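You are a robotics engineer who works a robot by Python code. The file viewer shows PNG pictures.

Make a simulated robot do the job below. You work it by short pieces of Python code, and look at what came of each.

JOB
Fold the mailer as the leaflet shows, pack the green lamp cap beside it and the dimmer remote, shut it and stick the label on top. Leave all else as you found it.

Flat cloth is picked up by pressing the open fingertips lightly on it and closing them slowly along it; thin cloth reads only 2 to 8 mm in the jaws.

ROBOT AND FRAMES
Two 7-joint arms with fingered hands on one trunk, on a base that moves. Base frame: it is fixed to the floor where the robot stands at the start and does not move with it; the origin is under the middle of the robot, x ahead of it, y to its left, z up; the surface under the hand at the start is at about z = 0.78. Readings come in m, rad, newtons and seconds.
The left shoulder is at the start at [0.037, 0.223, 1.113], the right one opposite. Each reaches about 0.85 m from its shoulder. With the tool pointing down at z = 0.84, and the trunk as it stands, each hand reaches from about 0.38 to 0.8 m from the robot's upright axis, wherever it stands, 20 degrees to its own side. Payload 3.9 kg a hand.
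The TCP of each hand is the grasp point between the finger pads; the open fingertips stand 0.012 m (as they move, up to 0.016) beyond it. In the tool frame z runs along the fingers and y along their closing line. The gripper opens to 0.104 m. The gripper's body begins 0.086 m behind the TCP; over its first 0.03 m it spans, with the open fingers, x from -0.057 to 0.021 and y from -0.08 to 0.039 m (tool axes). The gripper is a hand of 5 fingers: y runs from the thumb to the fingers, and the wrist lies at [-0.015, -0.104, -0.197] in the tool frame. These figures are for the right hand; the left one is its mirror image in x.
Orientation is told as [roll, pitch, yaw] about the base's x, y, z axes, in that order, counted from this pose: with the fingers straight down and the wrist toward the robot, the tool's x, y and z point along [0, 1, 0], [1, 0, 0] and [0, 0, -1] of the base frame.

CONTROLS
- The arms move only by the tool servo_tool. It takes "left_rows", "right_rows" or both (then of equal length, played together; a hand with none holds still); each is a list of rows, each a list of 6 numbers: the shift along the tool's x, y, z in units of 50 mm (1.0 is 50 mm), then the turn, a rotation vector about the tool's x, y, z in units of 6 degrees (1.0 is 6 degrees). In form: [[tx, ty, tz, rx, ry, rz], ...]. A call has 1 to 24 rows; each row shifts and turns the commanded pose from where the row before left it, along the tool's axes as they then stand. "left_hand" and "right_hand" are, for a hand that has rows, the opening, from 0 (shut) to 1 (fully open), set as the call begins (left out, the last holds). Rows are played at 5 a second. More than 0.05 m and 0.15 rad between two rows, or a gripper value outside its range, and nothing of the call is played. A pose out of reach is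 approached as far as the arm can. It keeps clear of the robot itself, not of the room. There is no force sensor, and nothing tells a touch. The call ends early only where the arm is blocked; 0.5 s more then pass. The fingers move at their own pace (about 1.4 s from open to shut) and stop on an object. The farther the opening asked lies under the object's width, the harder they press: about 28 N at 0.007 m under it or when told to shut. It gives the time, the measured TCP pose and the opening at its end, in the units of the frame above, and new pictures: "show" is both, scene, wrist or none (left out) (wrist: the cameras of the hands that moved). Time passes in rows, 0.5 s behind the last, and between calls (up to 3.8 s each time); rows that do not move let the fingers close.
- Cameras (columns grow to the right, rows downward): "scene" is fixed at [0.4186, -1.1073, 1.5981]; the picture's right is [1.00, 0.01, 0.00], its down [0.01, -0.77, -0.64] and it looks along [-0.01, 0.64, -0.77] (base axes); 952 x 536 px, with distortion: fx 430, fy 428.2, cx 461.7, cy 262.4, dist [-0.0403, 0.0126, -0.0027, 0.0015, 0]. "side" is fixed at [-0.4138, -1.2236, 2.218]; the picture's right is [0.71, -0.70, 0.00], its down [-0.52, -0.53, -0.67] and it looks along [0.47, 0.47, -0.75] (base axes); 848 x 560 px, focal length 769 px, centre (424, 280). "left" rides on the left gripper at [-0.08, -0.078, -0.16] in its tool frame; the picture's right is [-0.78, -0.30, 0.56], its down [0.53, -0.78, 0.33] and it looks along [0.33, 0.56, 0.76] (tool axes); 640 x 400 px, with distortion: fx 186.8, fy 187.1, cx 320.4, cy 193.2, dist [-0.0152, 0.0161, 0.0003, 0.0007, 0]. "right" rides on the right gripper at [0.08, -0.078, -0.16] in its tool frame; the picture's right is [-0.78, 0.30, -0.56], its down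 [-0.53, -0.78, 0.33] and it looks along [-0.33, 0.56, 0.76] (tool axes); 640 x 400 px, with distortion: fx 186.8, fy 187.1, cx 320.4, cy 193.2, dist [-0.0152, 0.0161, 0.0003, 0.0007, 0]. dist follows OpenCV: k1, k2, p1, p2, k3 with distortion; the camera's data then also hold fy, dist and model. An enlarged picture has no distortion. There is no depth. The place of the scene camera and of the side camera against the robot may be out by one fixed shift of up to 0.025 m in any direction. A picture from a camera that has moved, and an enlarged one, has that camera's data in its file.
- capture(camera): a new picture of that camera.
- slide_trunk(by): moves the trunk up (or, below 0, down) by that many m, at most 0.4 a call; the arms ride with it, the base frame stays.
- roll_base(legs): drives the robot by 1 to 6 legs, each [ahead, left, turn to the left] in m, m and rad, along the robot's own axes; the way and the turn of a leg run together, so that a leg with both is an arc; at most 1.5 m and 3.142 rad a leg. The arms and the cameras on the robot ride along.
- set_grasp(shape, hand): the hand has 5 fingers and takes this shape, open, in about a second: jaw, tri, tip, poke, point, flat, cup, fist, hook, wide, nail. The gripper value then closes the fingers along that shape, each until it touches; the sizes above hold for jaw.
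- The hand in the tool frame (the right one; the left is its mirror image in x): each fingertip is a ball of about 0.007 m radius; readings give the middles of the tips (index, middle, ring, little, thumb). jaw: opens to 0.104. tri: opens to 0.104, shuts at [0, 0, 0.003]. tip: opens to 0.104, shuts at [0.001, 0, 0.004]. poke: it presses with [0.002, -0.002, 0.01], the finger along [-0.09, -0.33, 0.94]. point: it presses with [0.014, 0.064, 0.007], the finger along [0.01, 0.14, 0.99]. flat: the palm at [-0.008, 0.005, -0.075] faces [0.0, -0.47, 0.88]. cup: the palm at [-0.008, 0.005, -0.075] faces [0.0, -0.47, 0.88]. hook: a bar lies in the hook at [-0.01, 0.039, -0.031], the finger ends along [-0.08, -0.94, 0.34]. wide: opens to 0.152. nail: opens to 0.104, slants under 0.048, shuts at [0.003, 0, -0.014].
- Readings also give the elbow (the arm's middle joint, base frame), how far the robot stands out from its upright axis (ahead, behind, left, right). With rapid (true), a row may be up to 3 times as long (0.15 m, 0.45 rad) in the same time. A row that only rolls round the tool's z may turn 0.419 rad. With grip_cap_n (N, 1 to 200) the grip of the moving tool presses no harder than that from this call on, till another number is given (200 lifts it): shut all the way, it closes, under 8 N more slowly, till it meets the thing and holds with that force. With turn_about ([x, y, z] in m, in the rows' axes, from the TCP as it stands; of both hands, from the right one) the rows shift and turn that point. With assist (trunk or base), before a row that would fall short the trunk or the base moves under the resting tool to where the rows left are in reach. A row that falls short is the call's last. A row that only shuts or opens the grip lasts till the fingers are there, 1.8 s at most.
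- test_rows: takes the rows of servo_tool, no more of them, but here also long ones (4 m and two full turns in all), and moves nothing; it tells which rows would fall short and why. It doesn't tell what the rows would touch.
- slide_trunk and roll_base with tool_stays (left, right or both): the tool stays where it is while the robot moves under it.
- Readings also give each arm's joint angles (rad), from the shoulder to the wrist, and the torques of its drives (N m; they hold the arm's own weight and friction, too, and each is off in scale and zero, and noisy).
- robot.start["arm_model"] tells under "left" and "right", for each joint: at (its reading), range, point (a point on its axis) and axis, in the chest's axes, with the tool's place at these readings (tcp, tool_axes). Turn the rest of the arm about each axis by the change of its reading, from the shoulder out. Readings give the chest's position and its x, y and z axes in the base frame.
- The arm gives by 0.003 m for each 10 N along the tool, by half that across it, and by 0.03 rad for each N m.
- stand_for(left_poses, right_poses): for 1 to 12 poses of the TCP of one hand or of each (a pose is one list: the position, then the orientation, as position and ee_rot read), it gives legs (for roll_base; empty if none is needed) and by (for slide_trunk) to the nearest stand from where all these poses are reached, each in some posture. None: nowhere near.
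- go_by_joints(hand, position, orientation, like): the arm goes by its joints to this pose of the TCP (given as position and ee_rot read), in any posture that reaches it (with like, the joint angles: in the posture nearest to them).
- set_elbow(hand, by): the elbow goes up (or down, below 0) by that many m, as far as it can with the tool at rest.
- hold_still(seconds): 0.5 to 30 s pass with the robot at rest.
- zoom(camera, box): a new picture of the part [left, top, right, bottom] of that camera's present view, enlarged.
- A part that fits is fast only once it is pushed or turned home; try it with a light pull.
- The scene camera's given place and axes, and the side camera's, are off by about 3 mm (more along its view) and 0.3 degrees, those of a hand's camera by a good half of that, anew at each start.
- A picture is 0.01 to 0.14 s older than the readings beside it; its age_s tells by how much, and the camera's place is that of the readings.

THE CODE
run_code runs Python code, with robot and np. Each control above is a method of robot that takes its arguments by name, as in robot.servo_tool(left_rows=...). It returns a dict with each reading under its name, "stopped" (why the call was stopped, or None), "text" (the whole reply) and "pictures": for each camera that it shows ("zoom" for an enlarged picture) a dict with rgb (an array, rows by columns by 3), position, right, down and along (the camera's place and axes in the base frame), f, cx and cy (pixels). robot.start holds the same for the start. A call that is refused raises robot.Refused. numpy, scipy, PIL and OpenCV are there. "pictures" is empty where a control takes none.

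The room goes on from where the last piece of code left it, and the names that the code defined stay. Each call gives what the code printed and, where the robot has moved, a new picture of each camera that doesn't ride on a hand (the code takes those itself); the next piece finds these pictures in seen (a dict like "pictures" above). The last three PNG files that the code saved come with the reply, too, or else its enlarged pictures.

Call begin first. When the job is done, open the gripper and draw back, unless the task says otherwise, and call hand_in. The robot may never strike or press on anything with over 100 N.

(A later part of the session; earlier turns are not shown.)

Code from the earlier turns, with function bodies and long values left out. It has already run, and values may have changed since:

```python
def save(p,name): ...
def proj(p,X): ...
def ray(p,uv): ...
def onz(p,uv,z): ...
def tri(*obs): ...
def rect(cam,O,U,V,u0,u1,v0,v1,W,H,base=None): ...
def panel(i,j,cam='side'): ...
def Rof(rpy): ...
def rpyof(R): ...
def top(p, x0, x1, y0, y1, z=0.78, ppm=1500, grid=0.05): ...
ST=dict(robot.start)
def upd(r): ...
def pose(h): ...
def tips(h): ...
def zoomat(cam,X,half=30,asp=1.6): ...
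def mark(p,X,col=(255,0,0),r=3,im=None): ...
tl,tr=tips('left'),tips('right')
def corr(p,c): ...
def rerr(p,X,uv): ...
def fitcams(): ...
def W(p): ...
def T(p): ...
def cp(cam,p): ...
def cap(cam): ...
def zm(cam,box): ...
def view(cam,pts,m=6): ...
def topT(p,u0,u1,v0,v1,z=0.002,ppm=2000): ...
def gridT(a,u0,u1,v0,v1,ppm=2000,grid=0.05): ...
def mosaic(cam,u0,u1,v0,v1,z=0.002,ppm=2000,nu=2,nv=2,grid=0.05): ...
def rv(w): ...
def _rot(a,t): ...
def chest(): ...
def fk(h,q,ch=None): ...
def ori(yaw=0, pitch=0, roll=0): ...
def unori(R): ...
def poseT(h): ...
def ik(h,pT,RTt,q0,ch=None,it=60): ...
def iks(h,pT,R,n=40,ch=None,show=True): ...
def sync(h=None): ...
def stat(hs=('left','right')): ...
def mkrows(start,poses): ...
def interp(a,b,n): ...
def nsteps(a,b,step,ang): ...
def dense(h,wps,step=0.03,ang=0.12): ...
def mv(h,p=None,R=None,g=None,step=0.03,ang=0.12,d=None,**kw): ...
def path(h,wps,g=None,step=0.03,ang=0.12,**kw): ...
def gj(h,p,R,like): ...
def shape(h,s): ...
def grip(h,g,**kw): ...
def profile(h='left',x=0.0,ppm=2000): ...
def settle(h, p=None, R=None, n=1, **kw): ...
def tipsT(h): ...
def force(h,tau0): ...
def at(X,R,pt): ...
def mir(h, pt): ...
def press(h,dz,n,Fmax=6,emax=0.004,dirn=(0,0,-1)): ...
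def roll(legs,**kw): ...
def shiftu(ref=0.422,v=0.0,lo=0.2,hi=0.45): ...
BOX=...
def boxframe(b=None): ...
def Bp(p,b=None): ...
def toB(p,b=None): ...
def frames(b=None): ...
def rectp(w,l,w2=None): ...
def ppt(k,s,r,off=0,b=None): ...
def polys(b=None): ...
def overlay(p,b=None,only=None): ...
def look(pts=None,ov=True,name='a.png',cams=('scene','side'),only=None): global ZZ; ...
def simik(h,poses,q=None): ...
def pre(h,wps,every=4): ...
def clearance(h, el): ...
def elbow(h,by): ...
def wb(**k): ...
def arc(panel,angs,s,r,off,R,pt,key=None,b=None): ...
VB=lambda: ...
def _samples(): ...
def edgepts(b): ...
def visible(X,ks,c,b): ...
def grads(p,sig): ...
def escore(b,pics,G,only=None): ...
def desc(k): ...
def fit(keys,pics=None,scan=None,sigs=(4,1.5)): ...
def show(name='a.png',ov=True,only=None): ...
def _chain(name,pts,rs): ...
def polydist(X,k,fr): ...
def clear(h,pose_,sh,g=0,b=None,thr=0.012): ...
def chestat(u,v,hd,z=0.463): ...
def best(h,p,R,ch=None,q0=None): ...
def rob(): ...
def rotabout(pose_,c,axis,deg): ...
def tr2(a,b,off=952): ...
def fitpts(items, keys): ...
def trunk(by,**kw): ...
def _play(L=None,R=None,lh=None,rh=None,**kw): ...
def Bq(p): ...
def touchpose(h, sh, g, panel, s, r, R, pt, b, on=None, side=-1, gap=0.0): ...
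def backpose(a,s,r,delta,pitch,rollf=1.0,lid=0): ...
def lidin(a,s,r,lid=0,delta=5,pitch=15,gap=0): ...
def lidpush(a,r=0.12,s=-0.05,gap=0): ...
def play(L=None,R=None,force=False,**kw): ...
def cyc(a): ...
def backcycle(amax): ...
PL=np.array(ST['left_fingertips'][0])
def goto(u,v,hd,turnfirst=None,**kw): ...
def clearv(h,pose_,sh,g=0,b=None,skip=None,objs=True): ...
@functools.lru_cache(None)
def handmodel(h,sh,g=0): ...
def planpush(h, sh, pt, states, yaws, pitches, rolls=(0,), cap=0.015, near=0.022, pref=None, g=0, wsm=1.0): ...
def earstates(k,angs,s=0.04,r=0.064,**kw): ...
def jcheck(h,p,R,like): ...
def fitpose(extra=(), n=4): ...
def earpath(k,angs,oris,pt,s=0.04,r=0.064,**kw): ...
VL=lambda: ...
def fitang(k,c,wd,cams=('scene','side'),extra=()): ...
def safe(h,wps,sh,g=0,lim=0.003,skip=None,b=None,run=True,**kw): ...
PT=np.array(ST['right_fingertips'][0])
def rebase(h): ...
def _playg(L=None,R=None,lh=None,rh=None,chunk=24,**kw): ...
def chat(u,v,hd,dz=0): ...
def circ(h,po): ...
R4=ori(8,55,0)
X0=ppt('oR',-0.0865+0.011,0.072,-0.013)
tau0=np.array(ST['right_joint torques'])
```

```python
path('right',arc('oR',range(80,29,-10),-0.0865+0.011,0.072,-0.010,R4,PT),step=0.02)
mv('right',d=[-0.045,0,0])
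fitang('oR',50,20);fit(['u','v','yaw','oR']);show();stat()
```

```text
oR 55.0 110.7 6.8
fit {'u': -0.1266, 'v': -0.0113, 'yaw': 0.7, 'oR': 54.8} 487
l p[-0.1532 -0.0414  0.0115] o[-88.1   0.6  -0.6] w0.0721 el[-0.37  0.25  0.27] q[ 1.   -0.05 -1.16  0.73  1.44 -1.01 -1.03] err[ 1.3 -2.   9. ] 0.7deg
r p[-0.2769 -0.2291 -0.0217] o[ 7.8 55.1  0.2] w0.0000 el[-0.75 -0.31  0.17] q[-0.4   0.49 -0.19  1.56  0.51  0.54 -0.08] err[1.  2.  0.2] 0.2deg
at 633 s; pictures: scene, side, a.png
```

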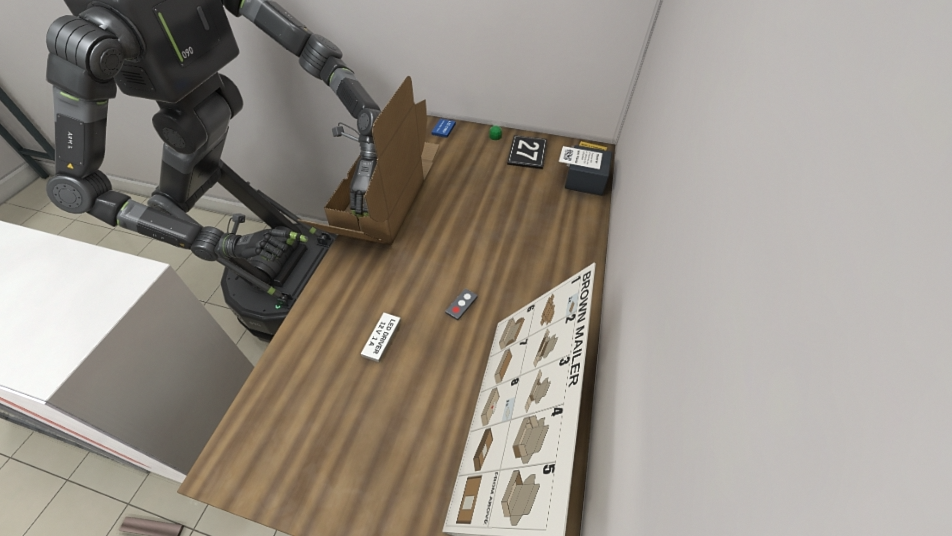

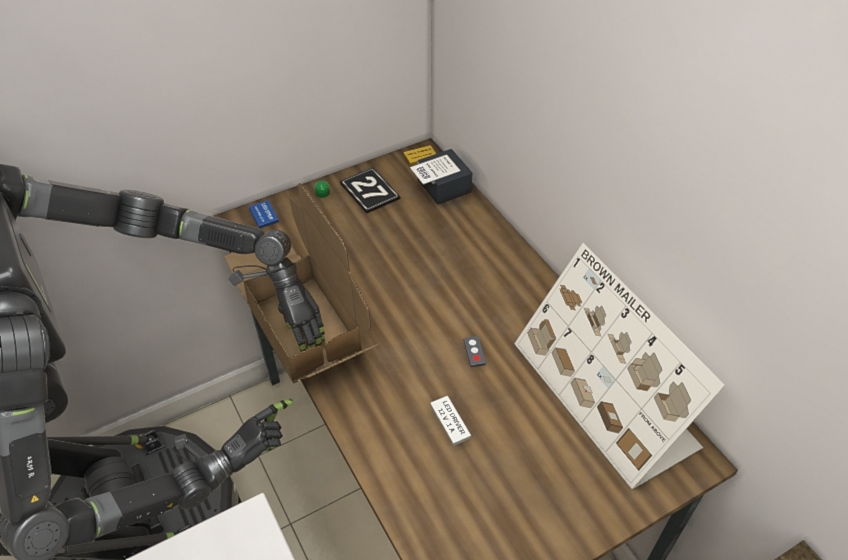

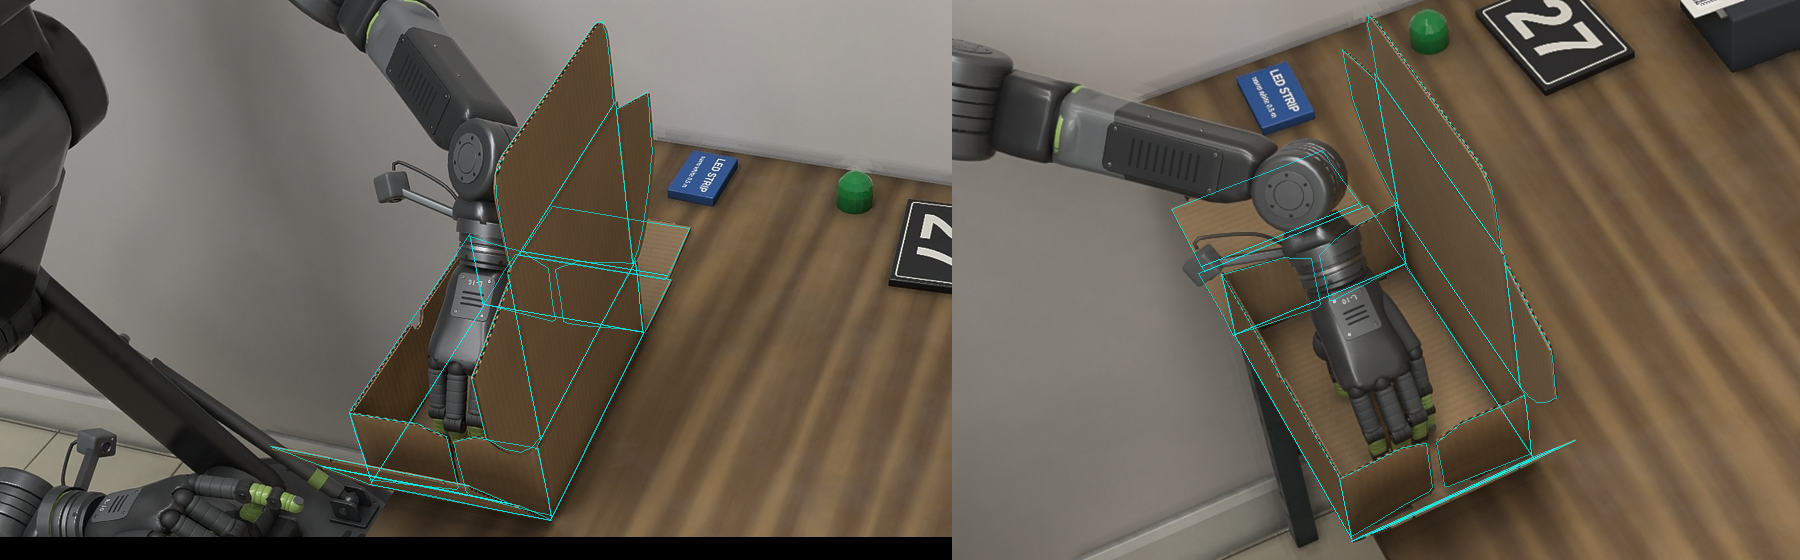

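```python
mv('left',d=[0,0,0.02],step=0.01)
wps=[(Bq([-0.028,-0.01,0.13]),ori(-88,0,0)),(np.array([-0.2,0.1,0.15]),ori(-45,10,0)),(np.array([-0.24,0.17,0.14]),ori(-12,25,0))]
pre('left',wps)
safe('left',wps,'jaw',0.7,chunk=3)
shape('left','point');stat()
```

```text
0 [ 1.08  0.03 -1.26  0.88  1.5  -1.02 -0.89] e0.000 el [-0.36  0.28  0.29] wr [-0.14  0.07  0.25]
4 [ 1.16  0.23 -1.24  1.27  1.44 -1.05 -0.56] e0.000 el [-0.35  0.34  0.31] wr [-0.16  0.11  0.33]
8 [ 1.05  0.55 -1.23  1.76  1.03 -0.92  0.13] e0.000 el [-0.4   0.44  0.3 ] wr [-0.25  0.18  0.33]
12 [ 0.82  0.73 -1.13  2.1   0.48 -1.01  0.71] e0.000 el [-0.46  0.49  0.27] wr [-0.33  0.22  0.31]
16 [ 0.51  0.77 -1.05  2.29 -0.12 -1.21  1.11] e0.000 el [-0.52  0.5   0.23] wr [-0.41  0.22  0.27]
l p[-0.2403  0.1703  0.1402] o[-12.3  25.2   0.2] w0.0000 el[-0.64  0.35  0.12] q[-0.01  0.22 -0.38  2.28 -0.07 -1.12  0.28] err[-0.3  0.3  0.2] 0.4deg
r p[-0.279  -0.2292 -0.0227] o[ 7.6 55.1  0.1] w0.0000 el[-0.75 -0.31  0.17] q[-0.4   0.49 -0.19  1.56  0.51  0.54 -0.08] err[-1.   1.9 -0.8] 0.3deg
at 647 s; pictures: scene, side
```

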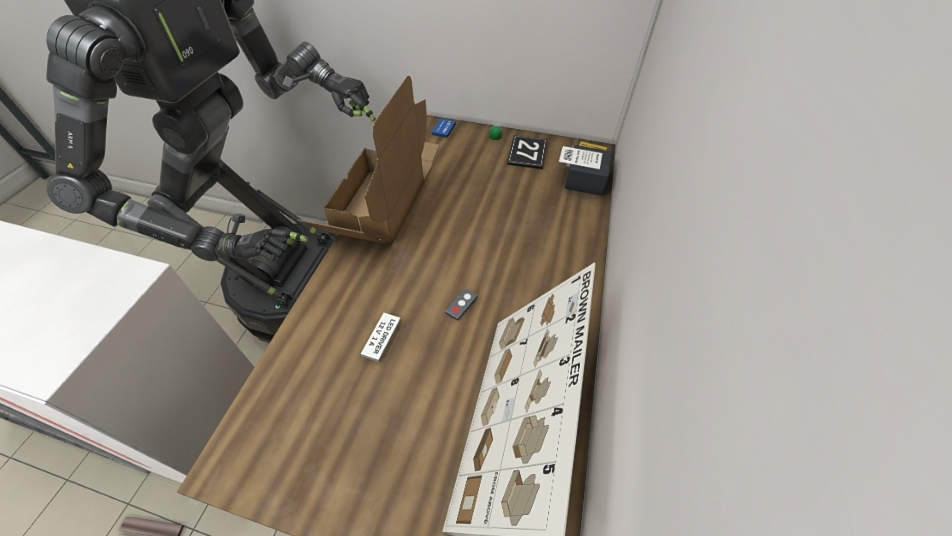

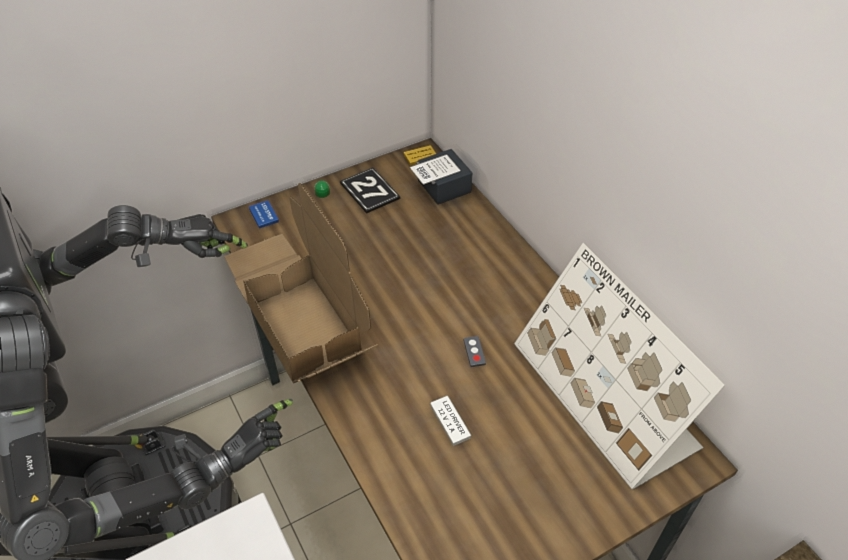

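```python
wps=[(np.array([-0.29,-0.21,0.1]),ori(15,35,0)),(np.array([-0.26,-0.15,0.16]),ori(35,15,0))]
safe('right',wps,'point',chunk=3)
shape('right','jaw');grip('right',0.7)
wps=[(Bq([-0.035,0.0,0.15]),ori(80,0,0)),(Bq([-0.028,0.03,0.13]),ori(88,0,0)),(Bq([-0.028,0.03,0.035]),ori(88,0,1))]
pre('right',wps)
safe('right',wps,'jaw',0.7,chunk=3)
stat()
```

```text
0 [ 0.17  0.57 -0.07  2.16  0.93 -1.32 -0.25] e0.000 el [-0.59 -0.33  0.17] wr [-0.35 -0.24  0.33]
4 [ 0.61  0.43 -0.42  1.75  1.08 -1.48 -0.56] e0.000 el [-0.46 -0.29  0.2 ] wr [-0.23 -0.16  0.34]
8 [ 0.85  0.23 -0.6   1.31  1.15 -1.54 -0.92] e0.000 el [-0.4  -0.22  0.24] wr [-0.14 -0.09  0.33]
12 [ 0.76  0.19 -0.63  1.12  1.12 -1.39 -1.1 ] e0.000 el [-0.42 -0.21  0.22] wr [-0.14 -0.09  0.23]
l p[-0.2372  0.1719  0.1376] o[-12.3  25.2   0.2] w0.0963 el[-0.64  0.35  0.12] q[-0.01  0.22 -0.38  2.28 -0.07 -1.12  0.28] err[ 2.8  1.9 -2.4] 0.3deg
r p[-0.1544  0.0189  0.0344] o[88.3  0.1  1. ] w0.0722 el[-0.41 -0.21  0.22] q[ 0.76  0.18 -0.62  1.11  1.12 -1.39 -1.1 ] err[ 0.6  0.6 -0.6] 0.3deg
at 661 s; pictures: scene, side
```

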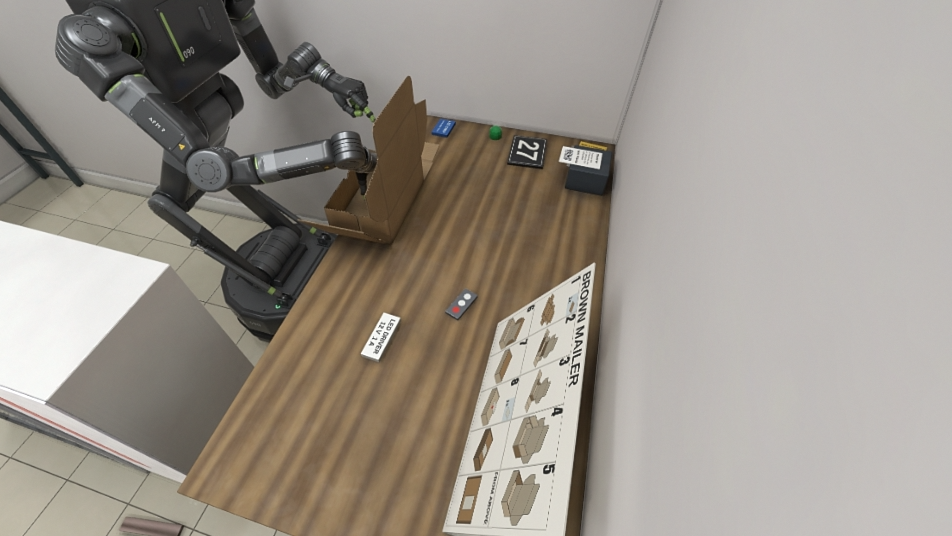

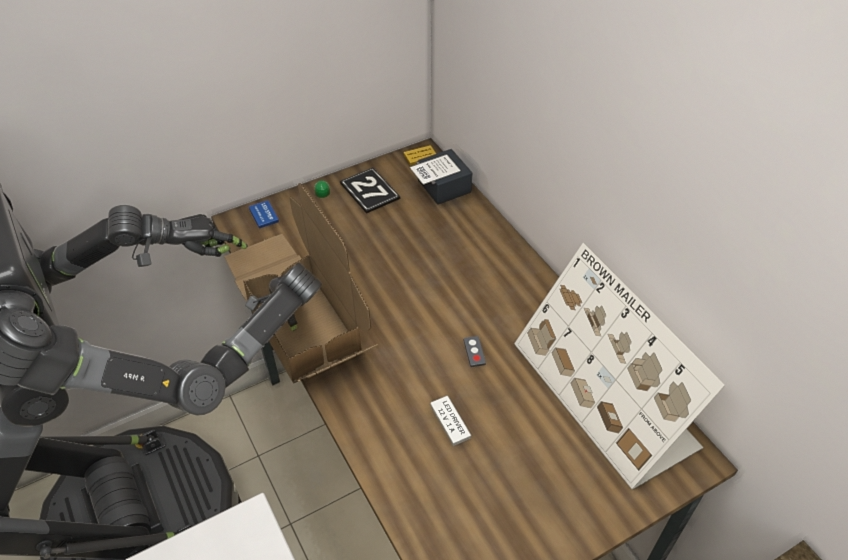

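```python
goto(-0.66,-0.01,0,tool_stays='both')
look();fitpose();
R4L=ori(-8,55,0)
X0=ppt('oL',-0.0865+0.011,0.072,-0.013);print(X0)
wps=[at([-0.235,X0[1],0.09],ori(-8,42,0),PL),at([-0.245,X0[1],0.05],R4L,PL),at([-0.24,X0[1],X0[2]-0.002],R4L,PL)]
pre('left',wps)
safe('left',wps,'point',chunk=3)
rebase('left');rebase('right');stat();print(tipsT('left')[0])
```

```text
None robot at [-0.6613 -0.0121] -0.4
pose {'u': -0.1265, 'v': -0.0113, 'yaw': 0.7} 497
[-0.2045  0.1923 -0.0114]
0 [-0.22  0.41 -0.16  2.29  0.11 -0.83  0.27] e0.000 el [-0.7   0.34  0.14] wr [-0.43  0.23  0.24]
4 [-0.49  0.23 -0.04  1.9  -0.08  0.11  0.26] e0.000 el [-0.78  0.29  0.15] wr [-0.49  0.26  0.08]
8 [-0.35  0.14 -0.03  1.41 -0.1   0.57  0.21] e0.000 el [-0.74  0.26  0.13] wr [-0.49  0.26 -0.04]
rebase left [ 1.3 -1.7 -1.8] [-0.1   0.04 -0.43]
rebase right [ 1.1 -2.5 -0.2] [-0.   -0.03  0.33]
l p[-0.2723  0.2106 -0.0668] o[-8.2 55.1 -0.2] w0.0963 el[-0.74  0.26  0.13] q[-0.34  0.16 -0.05  1.4  -0.07  0.57  0.19] err[ 0.   0.7 -0.3] 0.1deg
r p[-0.1542  0.0156  0.035 ] o[88.3 -0.   1. ] w0.0722 el[-0.4  -0.24  0.22] q[ 0.81  0.04 -0.68  1.01  1.05 -1.32 -1.04] err[-0.3 -0.2  0.2] 0.0deg
[-0.2388  0.1917 -0.0155]
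at 673 s; pictures: scene, side, a.png
```

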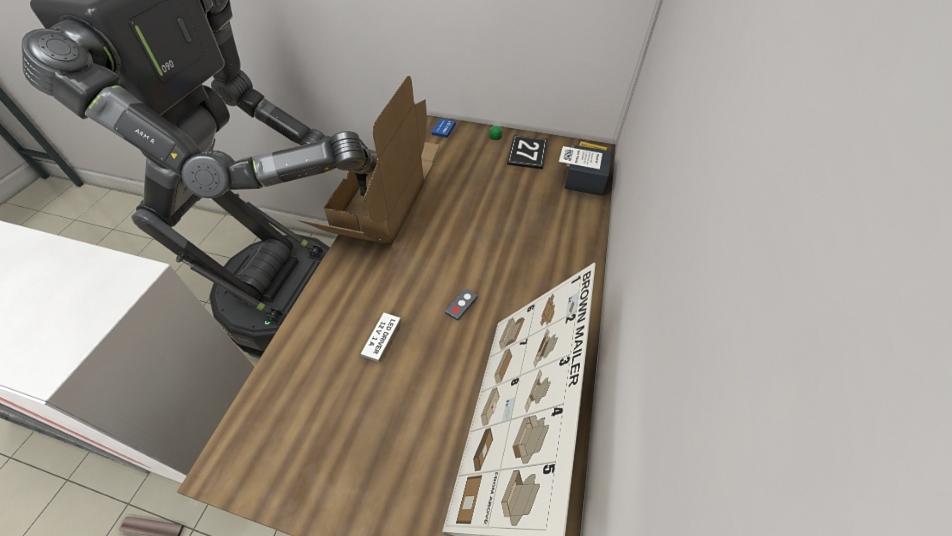

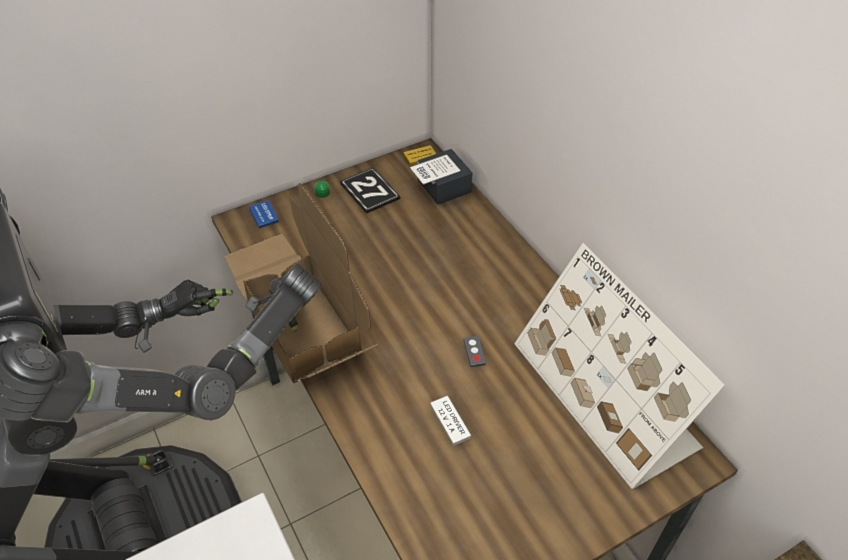

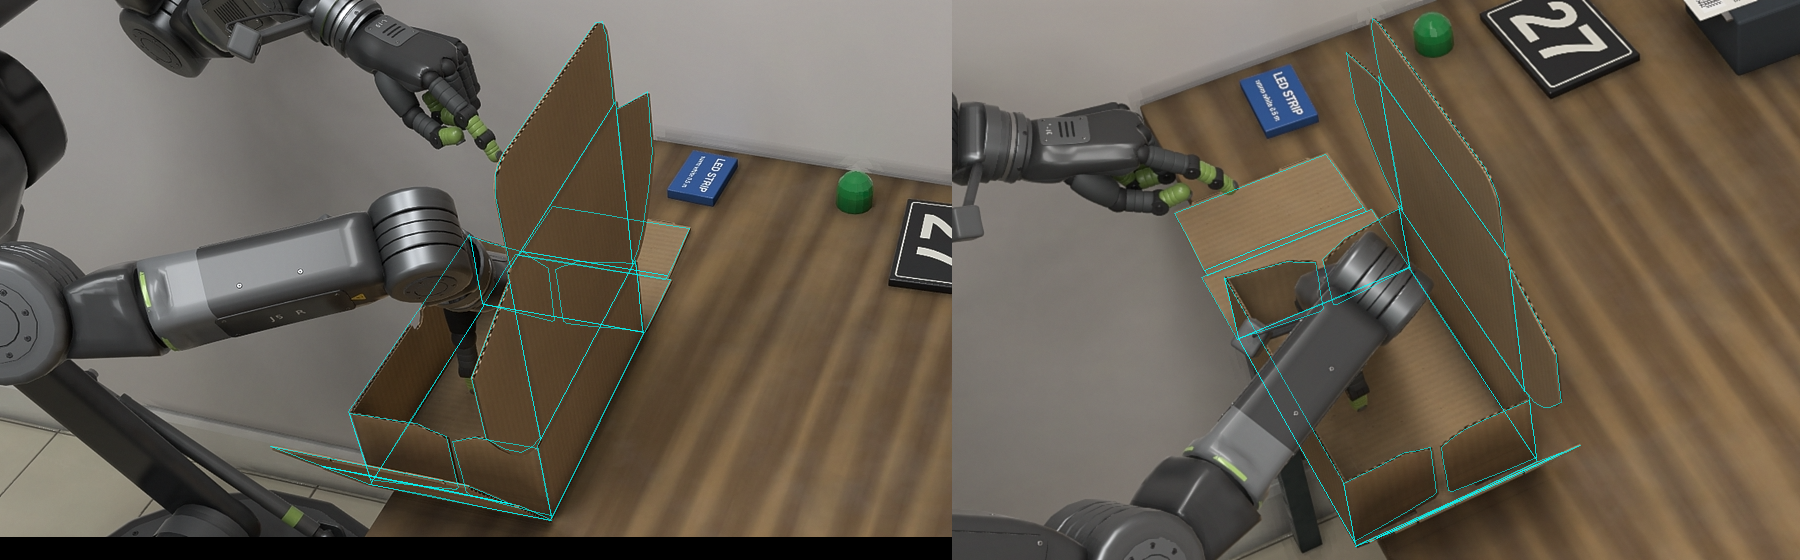

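```python
mv('right',Bq([-0.028,0.03,0.02]),ori(88,0,1),grip_cap_n=200)
press('right',0.0035,5,Fmax=16,emax=0.007)
path('left',[at(X0+[0.002,0,0],R4L,PL)],step=0.015)
print(tipsT('left')[0])
path('left',arc('oL',range(0,81,5),-0.0865+0.013,0.072,-0.009,R4L,PL),step=0.02,chunk=6)
stat();fitang('oL',82,10);fit(['u','v','yaw','oL']);show();print(tipsT('left')[0])
```

```text
[-154.9   18.4   16.5] [0.1 0.3 1.3] [-0.3 -0.4  0.4] [13.3 13.8 16.9 29.8 14. ] [0. 0. 0. 0. 0.]
[-154.9   18.4   13. ] [-0.6 -0.7  1. ] [ 0.7  1.6 -0.4] [ 9.4  9.9 13.  25.9 10.3] [0. 0. 0. 0. 0.]
[-154.9   18.4    9.5] [-0.1 -0.2  2.3] [ 0.4  0.6 -3.5] [ 7.4  7.6 11.1 24.1  7.9] [0.  1.1 0.  0.  0. ]
[-154.9   18.4    6. ] [-0.3  0.2  5.5] [-0.6  0.9 -7.1] [ 7.2  7.4 10.9 24.   7.5] [0.  1.1 0.  0.  0. ]
[-154.9   18.4    2.5] [0.4 1.9 9.3] [ -1.   -0.9 -12.2] [ 7.6  7.9 11.5 24.6  7.2] [0.  2.3 0.  0.  0.9]
[-0.2035  0.1933 -0.0119]
l p[-0.2357  0.1617  0.0211] o[-8.  55.1  0.3] w0.0963 el[-0.75  0.23  0.13] q[-0.34  0.08 -0.09  1.73 -0.1   0.24  0.14] err[-0.3  0.6  1.5] 0.3deg
r p[-0.1534  0.0212  0.0109] o[87.7  0.3  0.6] w0.0718 el[-0.41 -0.23  0.22] q[ 0.8   0.01 -0.68  0.93  1.04 -1.26 -1.1 ] err[1.5 2.8 8.4] 0.6deg
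oL 80.0 73.9 25.1
fit {'u': -0.1266, 'v': -0.0129, 'yaw': 0.6, 'oL': 79.6} 538
[-0.2014  0.1453  0.073 ]
at 682 s; pictures: scene, side, a.png
```

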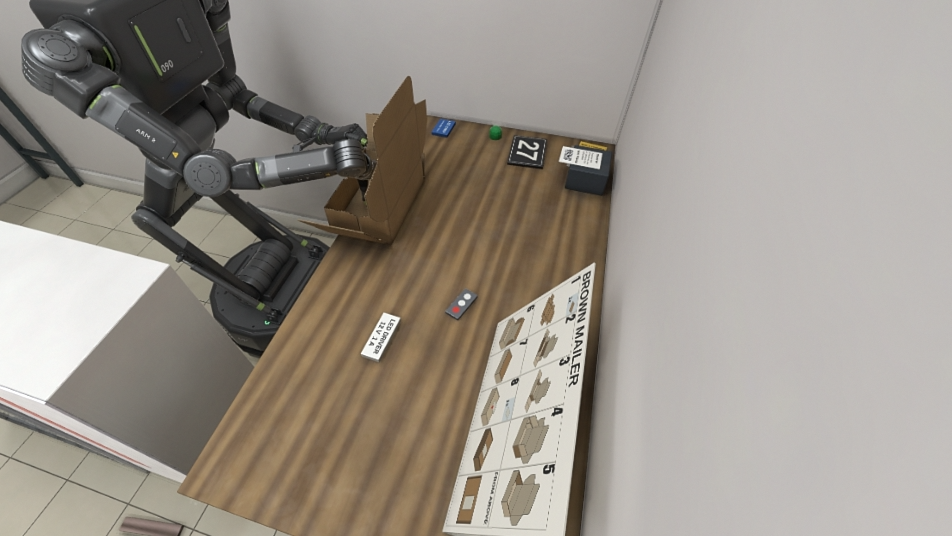

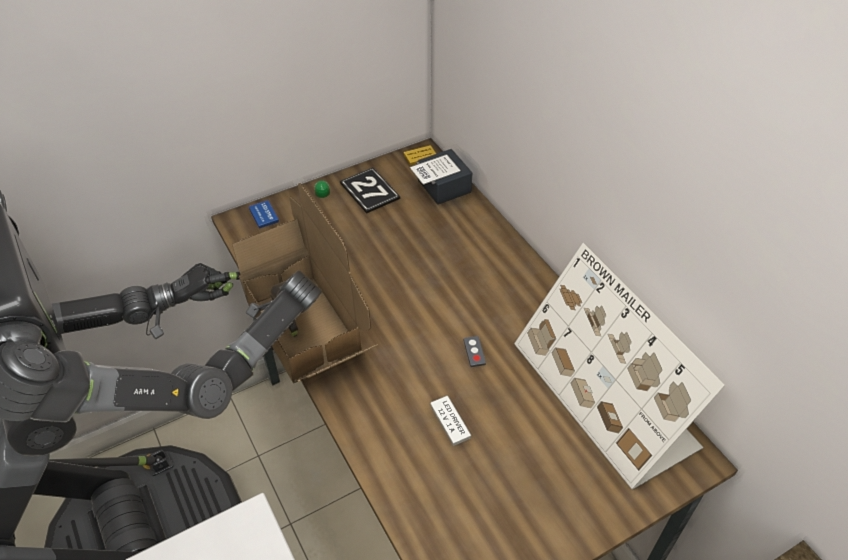

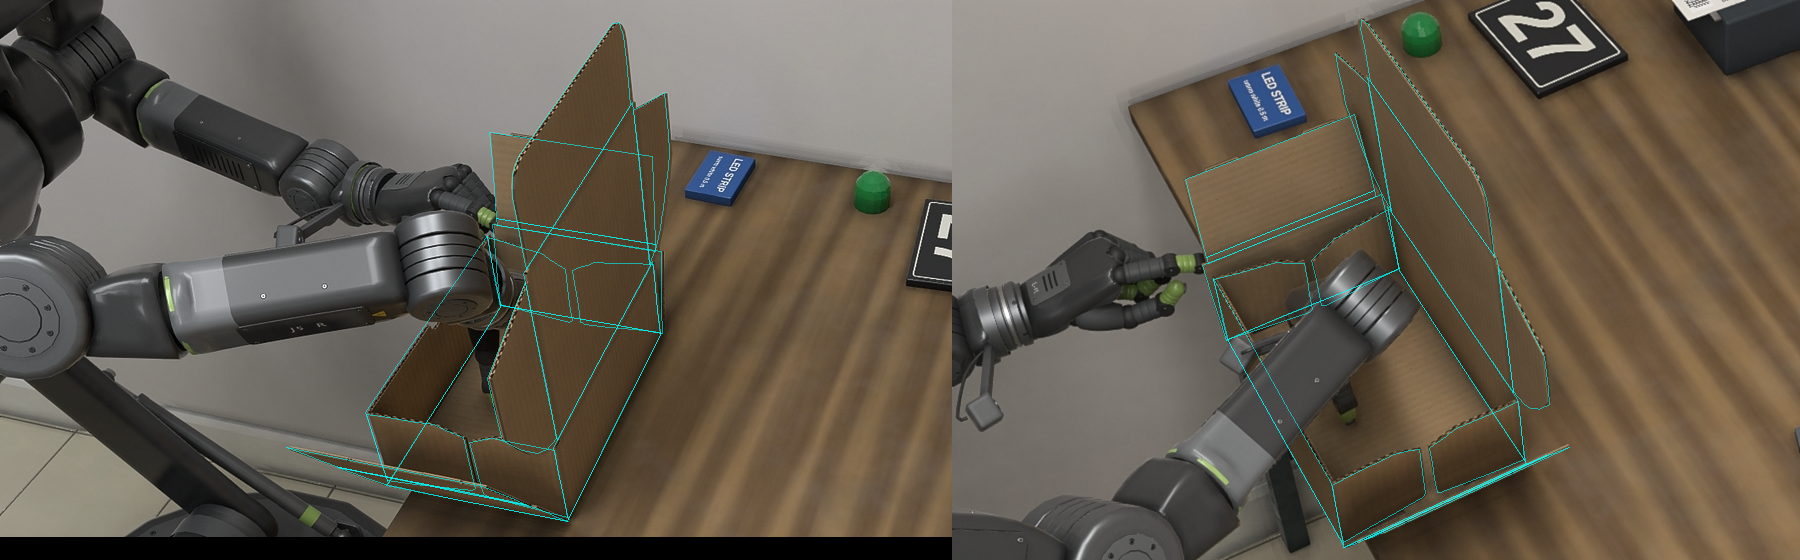

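```python
tau0=np.array(ST['left_joint torques'])
for a in(84,88,91):
    path('left',arc('oL',[a],-0.0865+0.013,0.072,-0.009,R4L,PL),step=0.02);print(a,force('left',tau0).round(1),tipsT('left')[0])
fitang('oL',90,8);show('b.png',ov=False)
path('left',arc('oL',range(80,29,-10),-0.0865+0.011,0.072,-0.010,R4L,PL),step=0.02)
mv('left',d=[-0.045,0,0])
fitang('oL',55,20);fitpose(['oL','oR']);show();stat()
```

```text
84 [-0.9 -0.8  0.6] [-0.2012  0.1378  0.0733]
88 [-0.2 -1.2 -0.1] [-0.2022  0.1301  0.0749]
91 [ 0.8 -2.2 -0.6] [-0.2017  0.1272  0.075 ]
oL 90.0 58.5 26.1
oL 53.0 86.8 32.2
pose {'u': -0.1267, 'v': -0.013, 'yaw': 0.5, 'oL': 52.9, 'oR': 54.8} 546
l p[-0.2826  0.2074 -0.0223] o[-8.3 55.   0.5] w0.0000 el[-0.77  0.26  0.14] q[-0.43  0.16 -0.04  1.62 -0.06  0.44  0.18] err[0.3 1.9 0.1] 0.3deg
r p[-0.1535  0.0211  0.0109] o[87.6  0.3  0.6] w0.0717 el[-0.41 -0.23  0.22] q[ 0.8   0.01 -0.68  0.93  1.04 -1.26 -1.1 ] err[1.4 2.8 8.4] 0.6deg
at 687 s; pictures: scene, side, b.png, a.png
```

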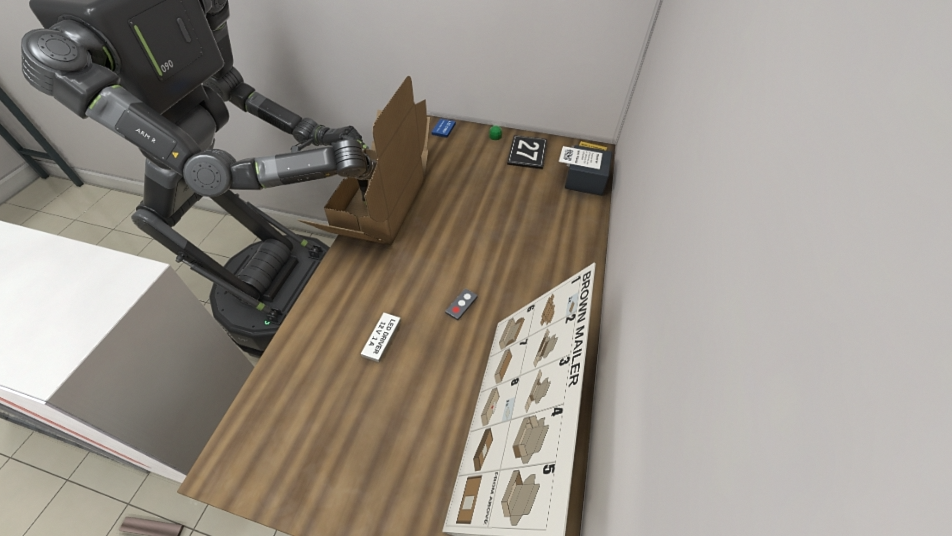

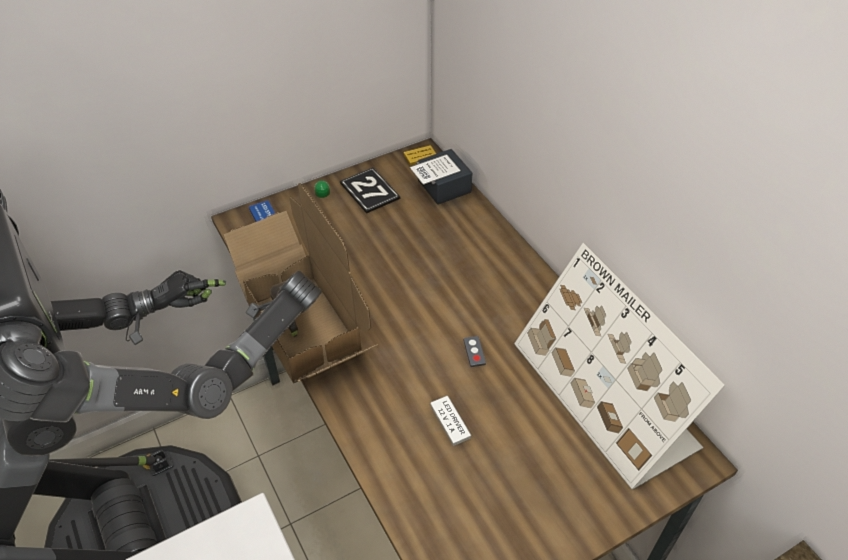

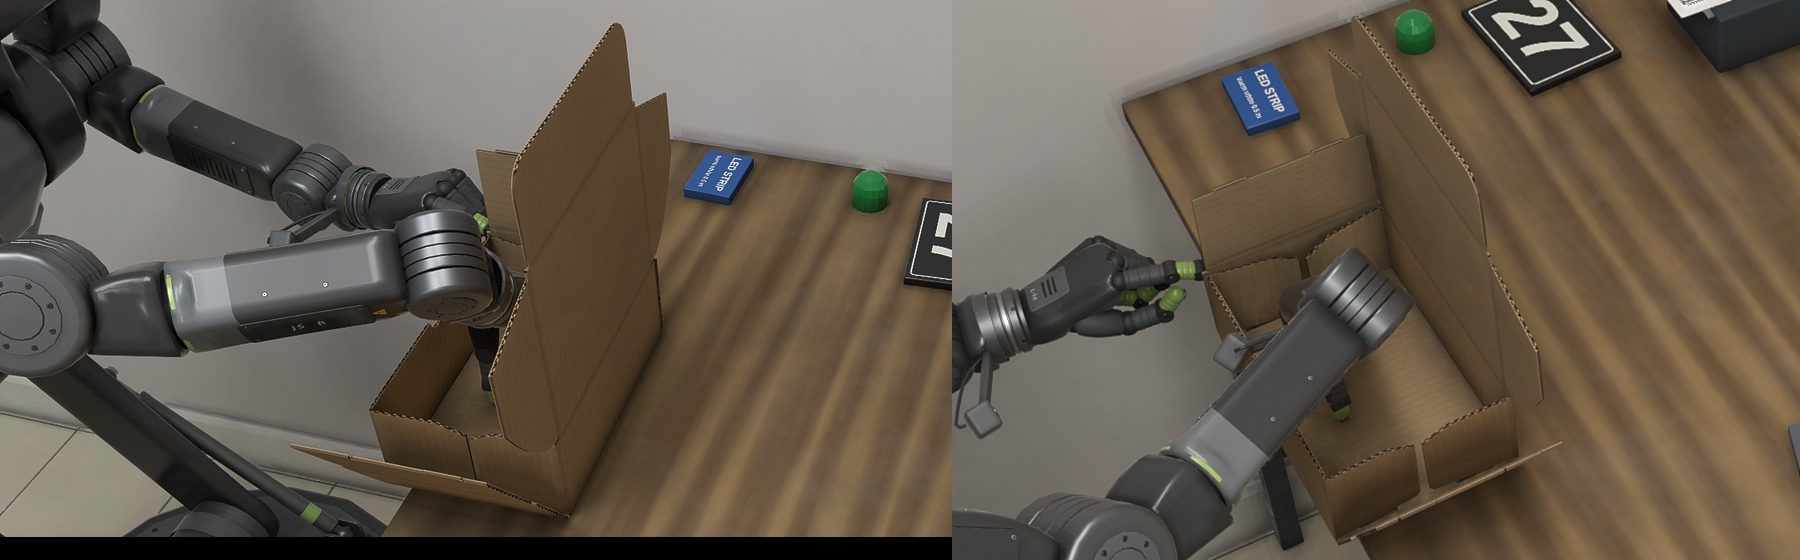

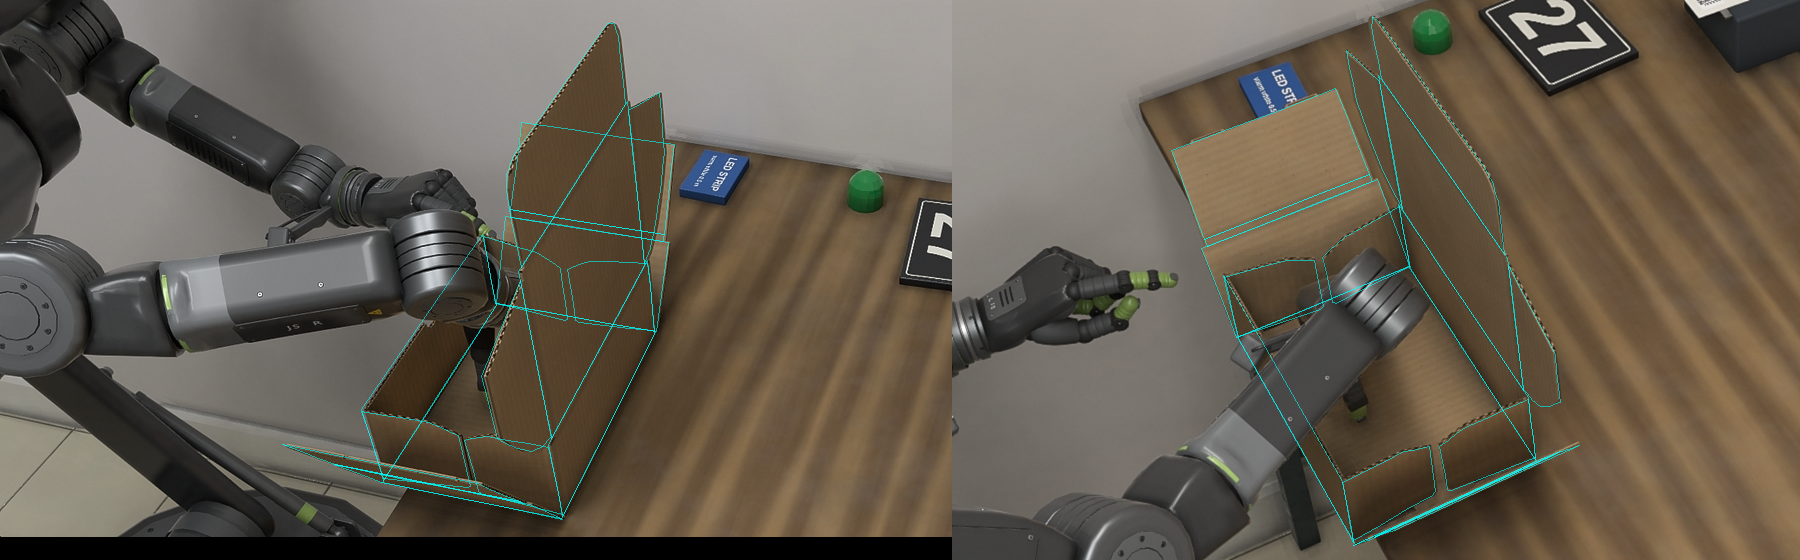

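```python
mv('right',d=[0,0,0.025],step=0.01)
for o,p in[((88,0,-15),[0.02,-0.04,0.02]),((88,0,-20),[0.025,-0.04,0.02]),((60,0,-15),[0.02,-0.03,0.02]),((45,5,0),[0.02,-0.03,0.02]),((20,10,0),[0.03,-0.02,0.02]),((88,-15,-15),[0.02,-0.075,0.03]),((88,-20,-18),[0.02,-0.075,0.03])]:
    po=(Bq(p),ori(*o));print(o,p,clear('right',po,'jaw',0.7,thr=0.03))
    nm,P,r=handmodel('right','jaw',0.7);X=toB(po[0]+P@po[1].T);print('    ',{n:X[i].round(3).tolist() for i,n in enumerate(nm) if n.endswith('_tip') and n[:3] in('thu','ind','rin','lit')})
```

```text
(88, 0, -15) [0.02, -0.04, 0.02] base/index_tip:6 table/index_tip:8 B/little_tip:19 lid/little:27 eFR/thumb:29
     {np.str_('thumb_tip'): [0.019, -0.083, 0.016], np.str_('index_tip'): [0.017, 0.003, 0.013], np.str_('ring_tip'): [0.049, 0.0, 0.026], np.str_('little_tip'): [0.06, -0.002, 0.041]}
(88, 0, -20) [0.025, -0.04, 0.02] base/index_tip:6 table/index_tip:8 B/little_tip:16 lid/little:27 eFR/thumb:29
     {np.str_('thumb_tip'): [0.024, -0.083, 0.017], np.str_('index_tip'): [0.022, 0.003, 0.013], np.str_('ring_tip'): [0.053, 0.0, 0.028], np.str_('little_tip'): [0.063, -0.002, 0.045]}
(60, 0, -15) [0.02, -0.03, 0.02] B/little:2 base/index_tip:6 lid/little:7 table/index_tip:8
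     {np.str_('thumb_tip'): [-0.001, -0.067, 0.016], np.str_('index_tip'): [0.037, 0.009, 0.013], np.str_('ring_tip'): [0.064, -0.008, 0.026], np.str_('little_tip'): [0.073, -0.015, 0.041]}
(45, 5, 0) [0.02, -0.03, 0.02] B/little:-9 lid/little:-2 base/thumb_tip:5 table/thumb_tip:7
     {np.str_('thumb_tip'): [-0.01, -0.06, 0.013], np.str_('index_tip'): [0.046, 0.004, 0.019], np.str_('ring_tip'): [0.069, -0.021, 0.022], np.str_('little_tip'): [0.077, -0.034, 0.034]}
(20, 10, 0) [0.03, -0.02, 0.02] B/little:-9 lid/little:-3 base/thumb_tip:1 table/thumb_tip:3
     {np.str_('thumb_tip'): [-0.01, -0.034, 0.009], np.str_('index_tip'): [0.068, -0.0, 0.022], np.str_('ring_tip'): [0.078, -0.033, 0.026], np.str_('little_tip'): [0.079, -0.048, 0.037]}
(88, -15, -15) [0.02, -0.075, 0.03] eBR/thumb_tip:1 base/index_tip:6 table/index_tip:7 eFR/thumb:8 B/little_tip:19 oR/thumb_tip:27 lid/little:27
     {np.str_('thumb_tip'): [0.019, -0.117, 0.038], np.str_('index_tip'): [0.017, -0.035, 0.013], np.str_('ring_tip'): [0.049, -0.034, 0.025], np.str_('little_tip'): [0.06, -0.033, 0.04]}
(88, -20, -18) [0.02, -0.075, 0.03] eBR/thumb_tip:2 base/index_tip:2 table/index_tip:4 eFR/thumb:8 B/little_tip:20 oR/thumb_tip:30
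     {np.str_('thumb_tip'): [0.019, -0.116, 0.041], np.str_('index_tip'): [0.017, -0.037, 0.009], np.str_('ring_tip'): [0.048, -0.034, 0.023], np.str_('little_tip'): [0.059, -0.031, 0.038]}
at 688 s; pictures: scene, side
```

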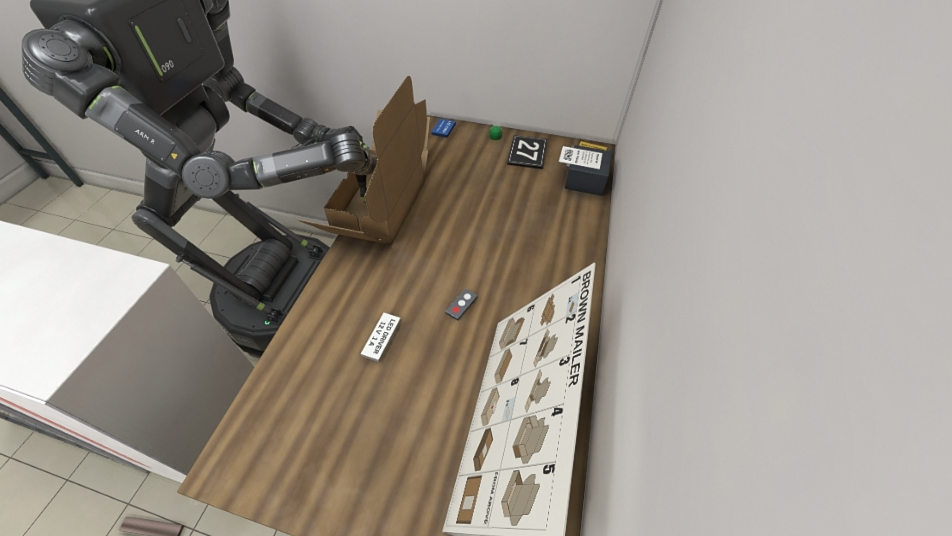

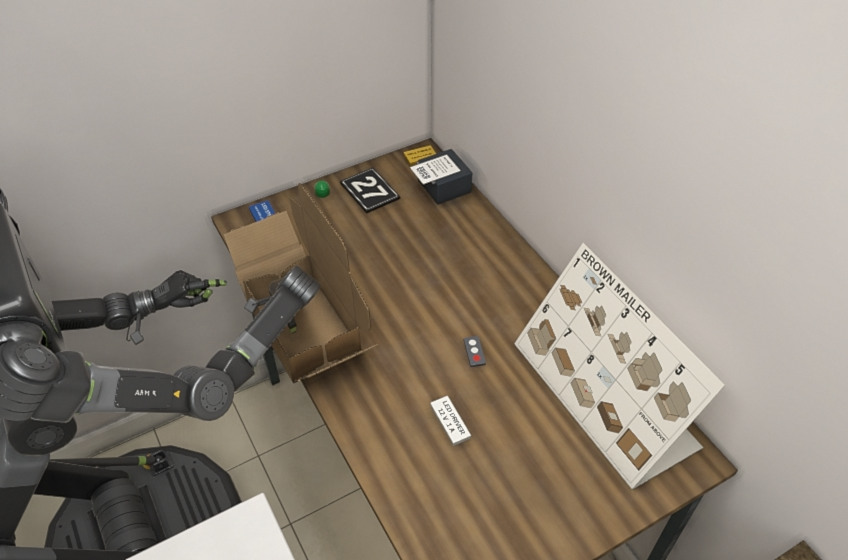

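```python
R=ori(88,0,-10)
safe('right',[(Bq([0.02,-0.04,0.03]),R),(Bq([0.026,-0.04,0.017]),R)],'jaw',0.7,step=0.02)
print(toB(tipsT('right')).round(3))
tl=toB(tipsT('right'))[3];gap=0.0855-0.0065-tl[0];print(gap)
mv('right',d=[gap+0.035,0,0],step=0.012);mv('right',d=[-0.012,0,0.005])
BOX['u']+=0.035;look();fit(['u','v','yaw','B'],scan={'u':0.012});show()
```

```text
[14. 15. 15. 15. 16.  3.]
base/index_tip:4 table/index_tip:6 B/little_tip:11
Traceback (most recent call last):
  File "code115", line 3, in <module>
    safe('right',[(Bq([0.02,-0.04,0.03]),R),(Bq([0.026,-0.04,0.017]),R)],'jaw',0.7,step=0.02)
    ~~~~^^^^^^^^^^^^^^^^^^^^^^^^^^^^^^^^^^^^^^^^^^^^^^^^^^^^^^^^^^^^^^^^^^^^^^^^^^^^^^^^^^^^^
  File "code88", line 6, in safe
    i=int(np.argmin(np.where(ok,9,cl)));print(np.round(cl*1000));print(clear(h,dense(h,wps,0.02,0.1)[i],sh,g,b));raise RuntimeError('path not clear')
                                                                                                                 ^^^^^^^^^^^^^^^^^^^^^^^^^^^^^^^^^^^^
RuntimeError: path not clear
at 688 s; pictures: none, as the robot has not moved
```

```python
safe('right',[(Bq([0.02,-0.04,0.03]),R),(Bq([0.026,-0.04,0.019]),R)],'jaw',0.7,step=0.02)
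print(toB(tipsT('right')).round(3))
tl=toB(tipsT('right'))[3];gap=0.0855-0.0065-tl[0];print(gap)
mv('right',d=[gap+0.035,0,0],step=0.012);mv('right',d=[-0.012,0,0.005])
BOX['u']+=0.035;look();fit(['u','v','yaw','B'],scan={'u':0.012});show()
```

```text
[[ 0.025  0.001  0.013]
 [ 0.042  0.002  0.015]
 [ 0.056  0.001  0.022]
 [ 0.07   0.003  0.038]
 [ 0.026 -0.086  0.015]]
0.008884809508861405
fit {'u': -0.0934, 'v': -0.014, 'yaw': 1.4, 'B': 90.8} 583
at 692 s; pictures: scene, side, a.png
```

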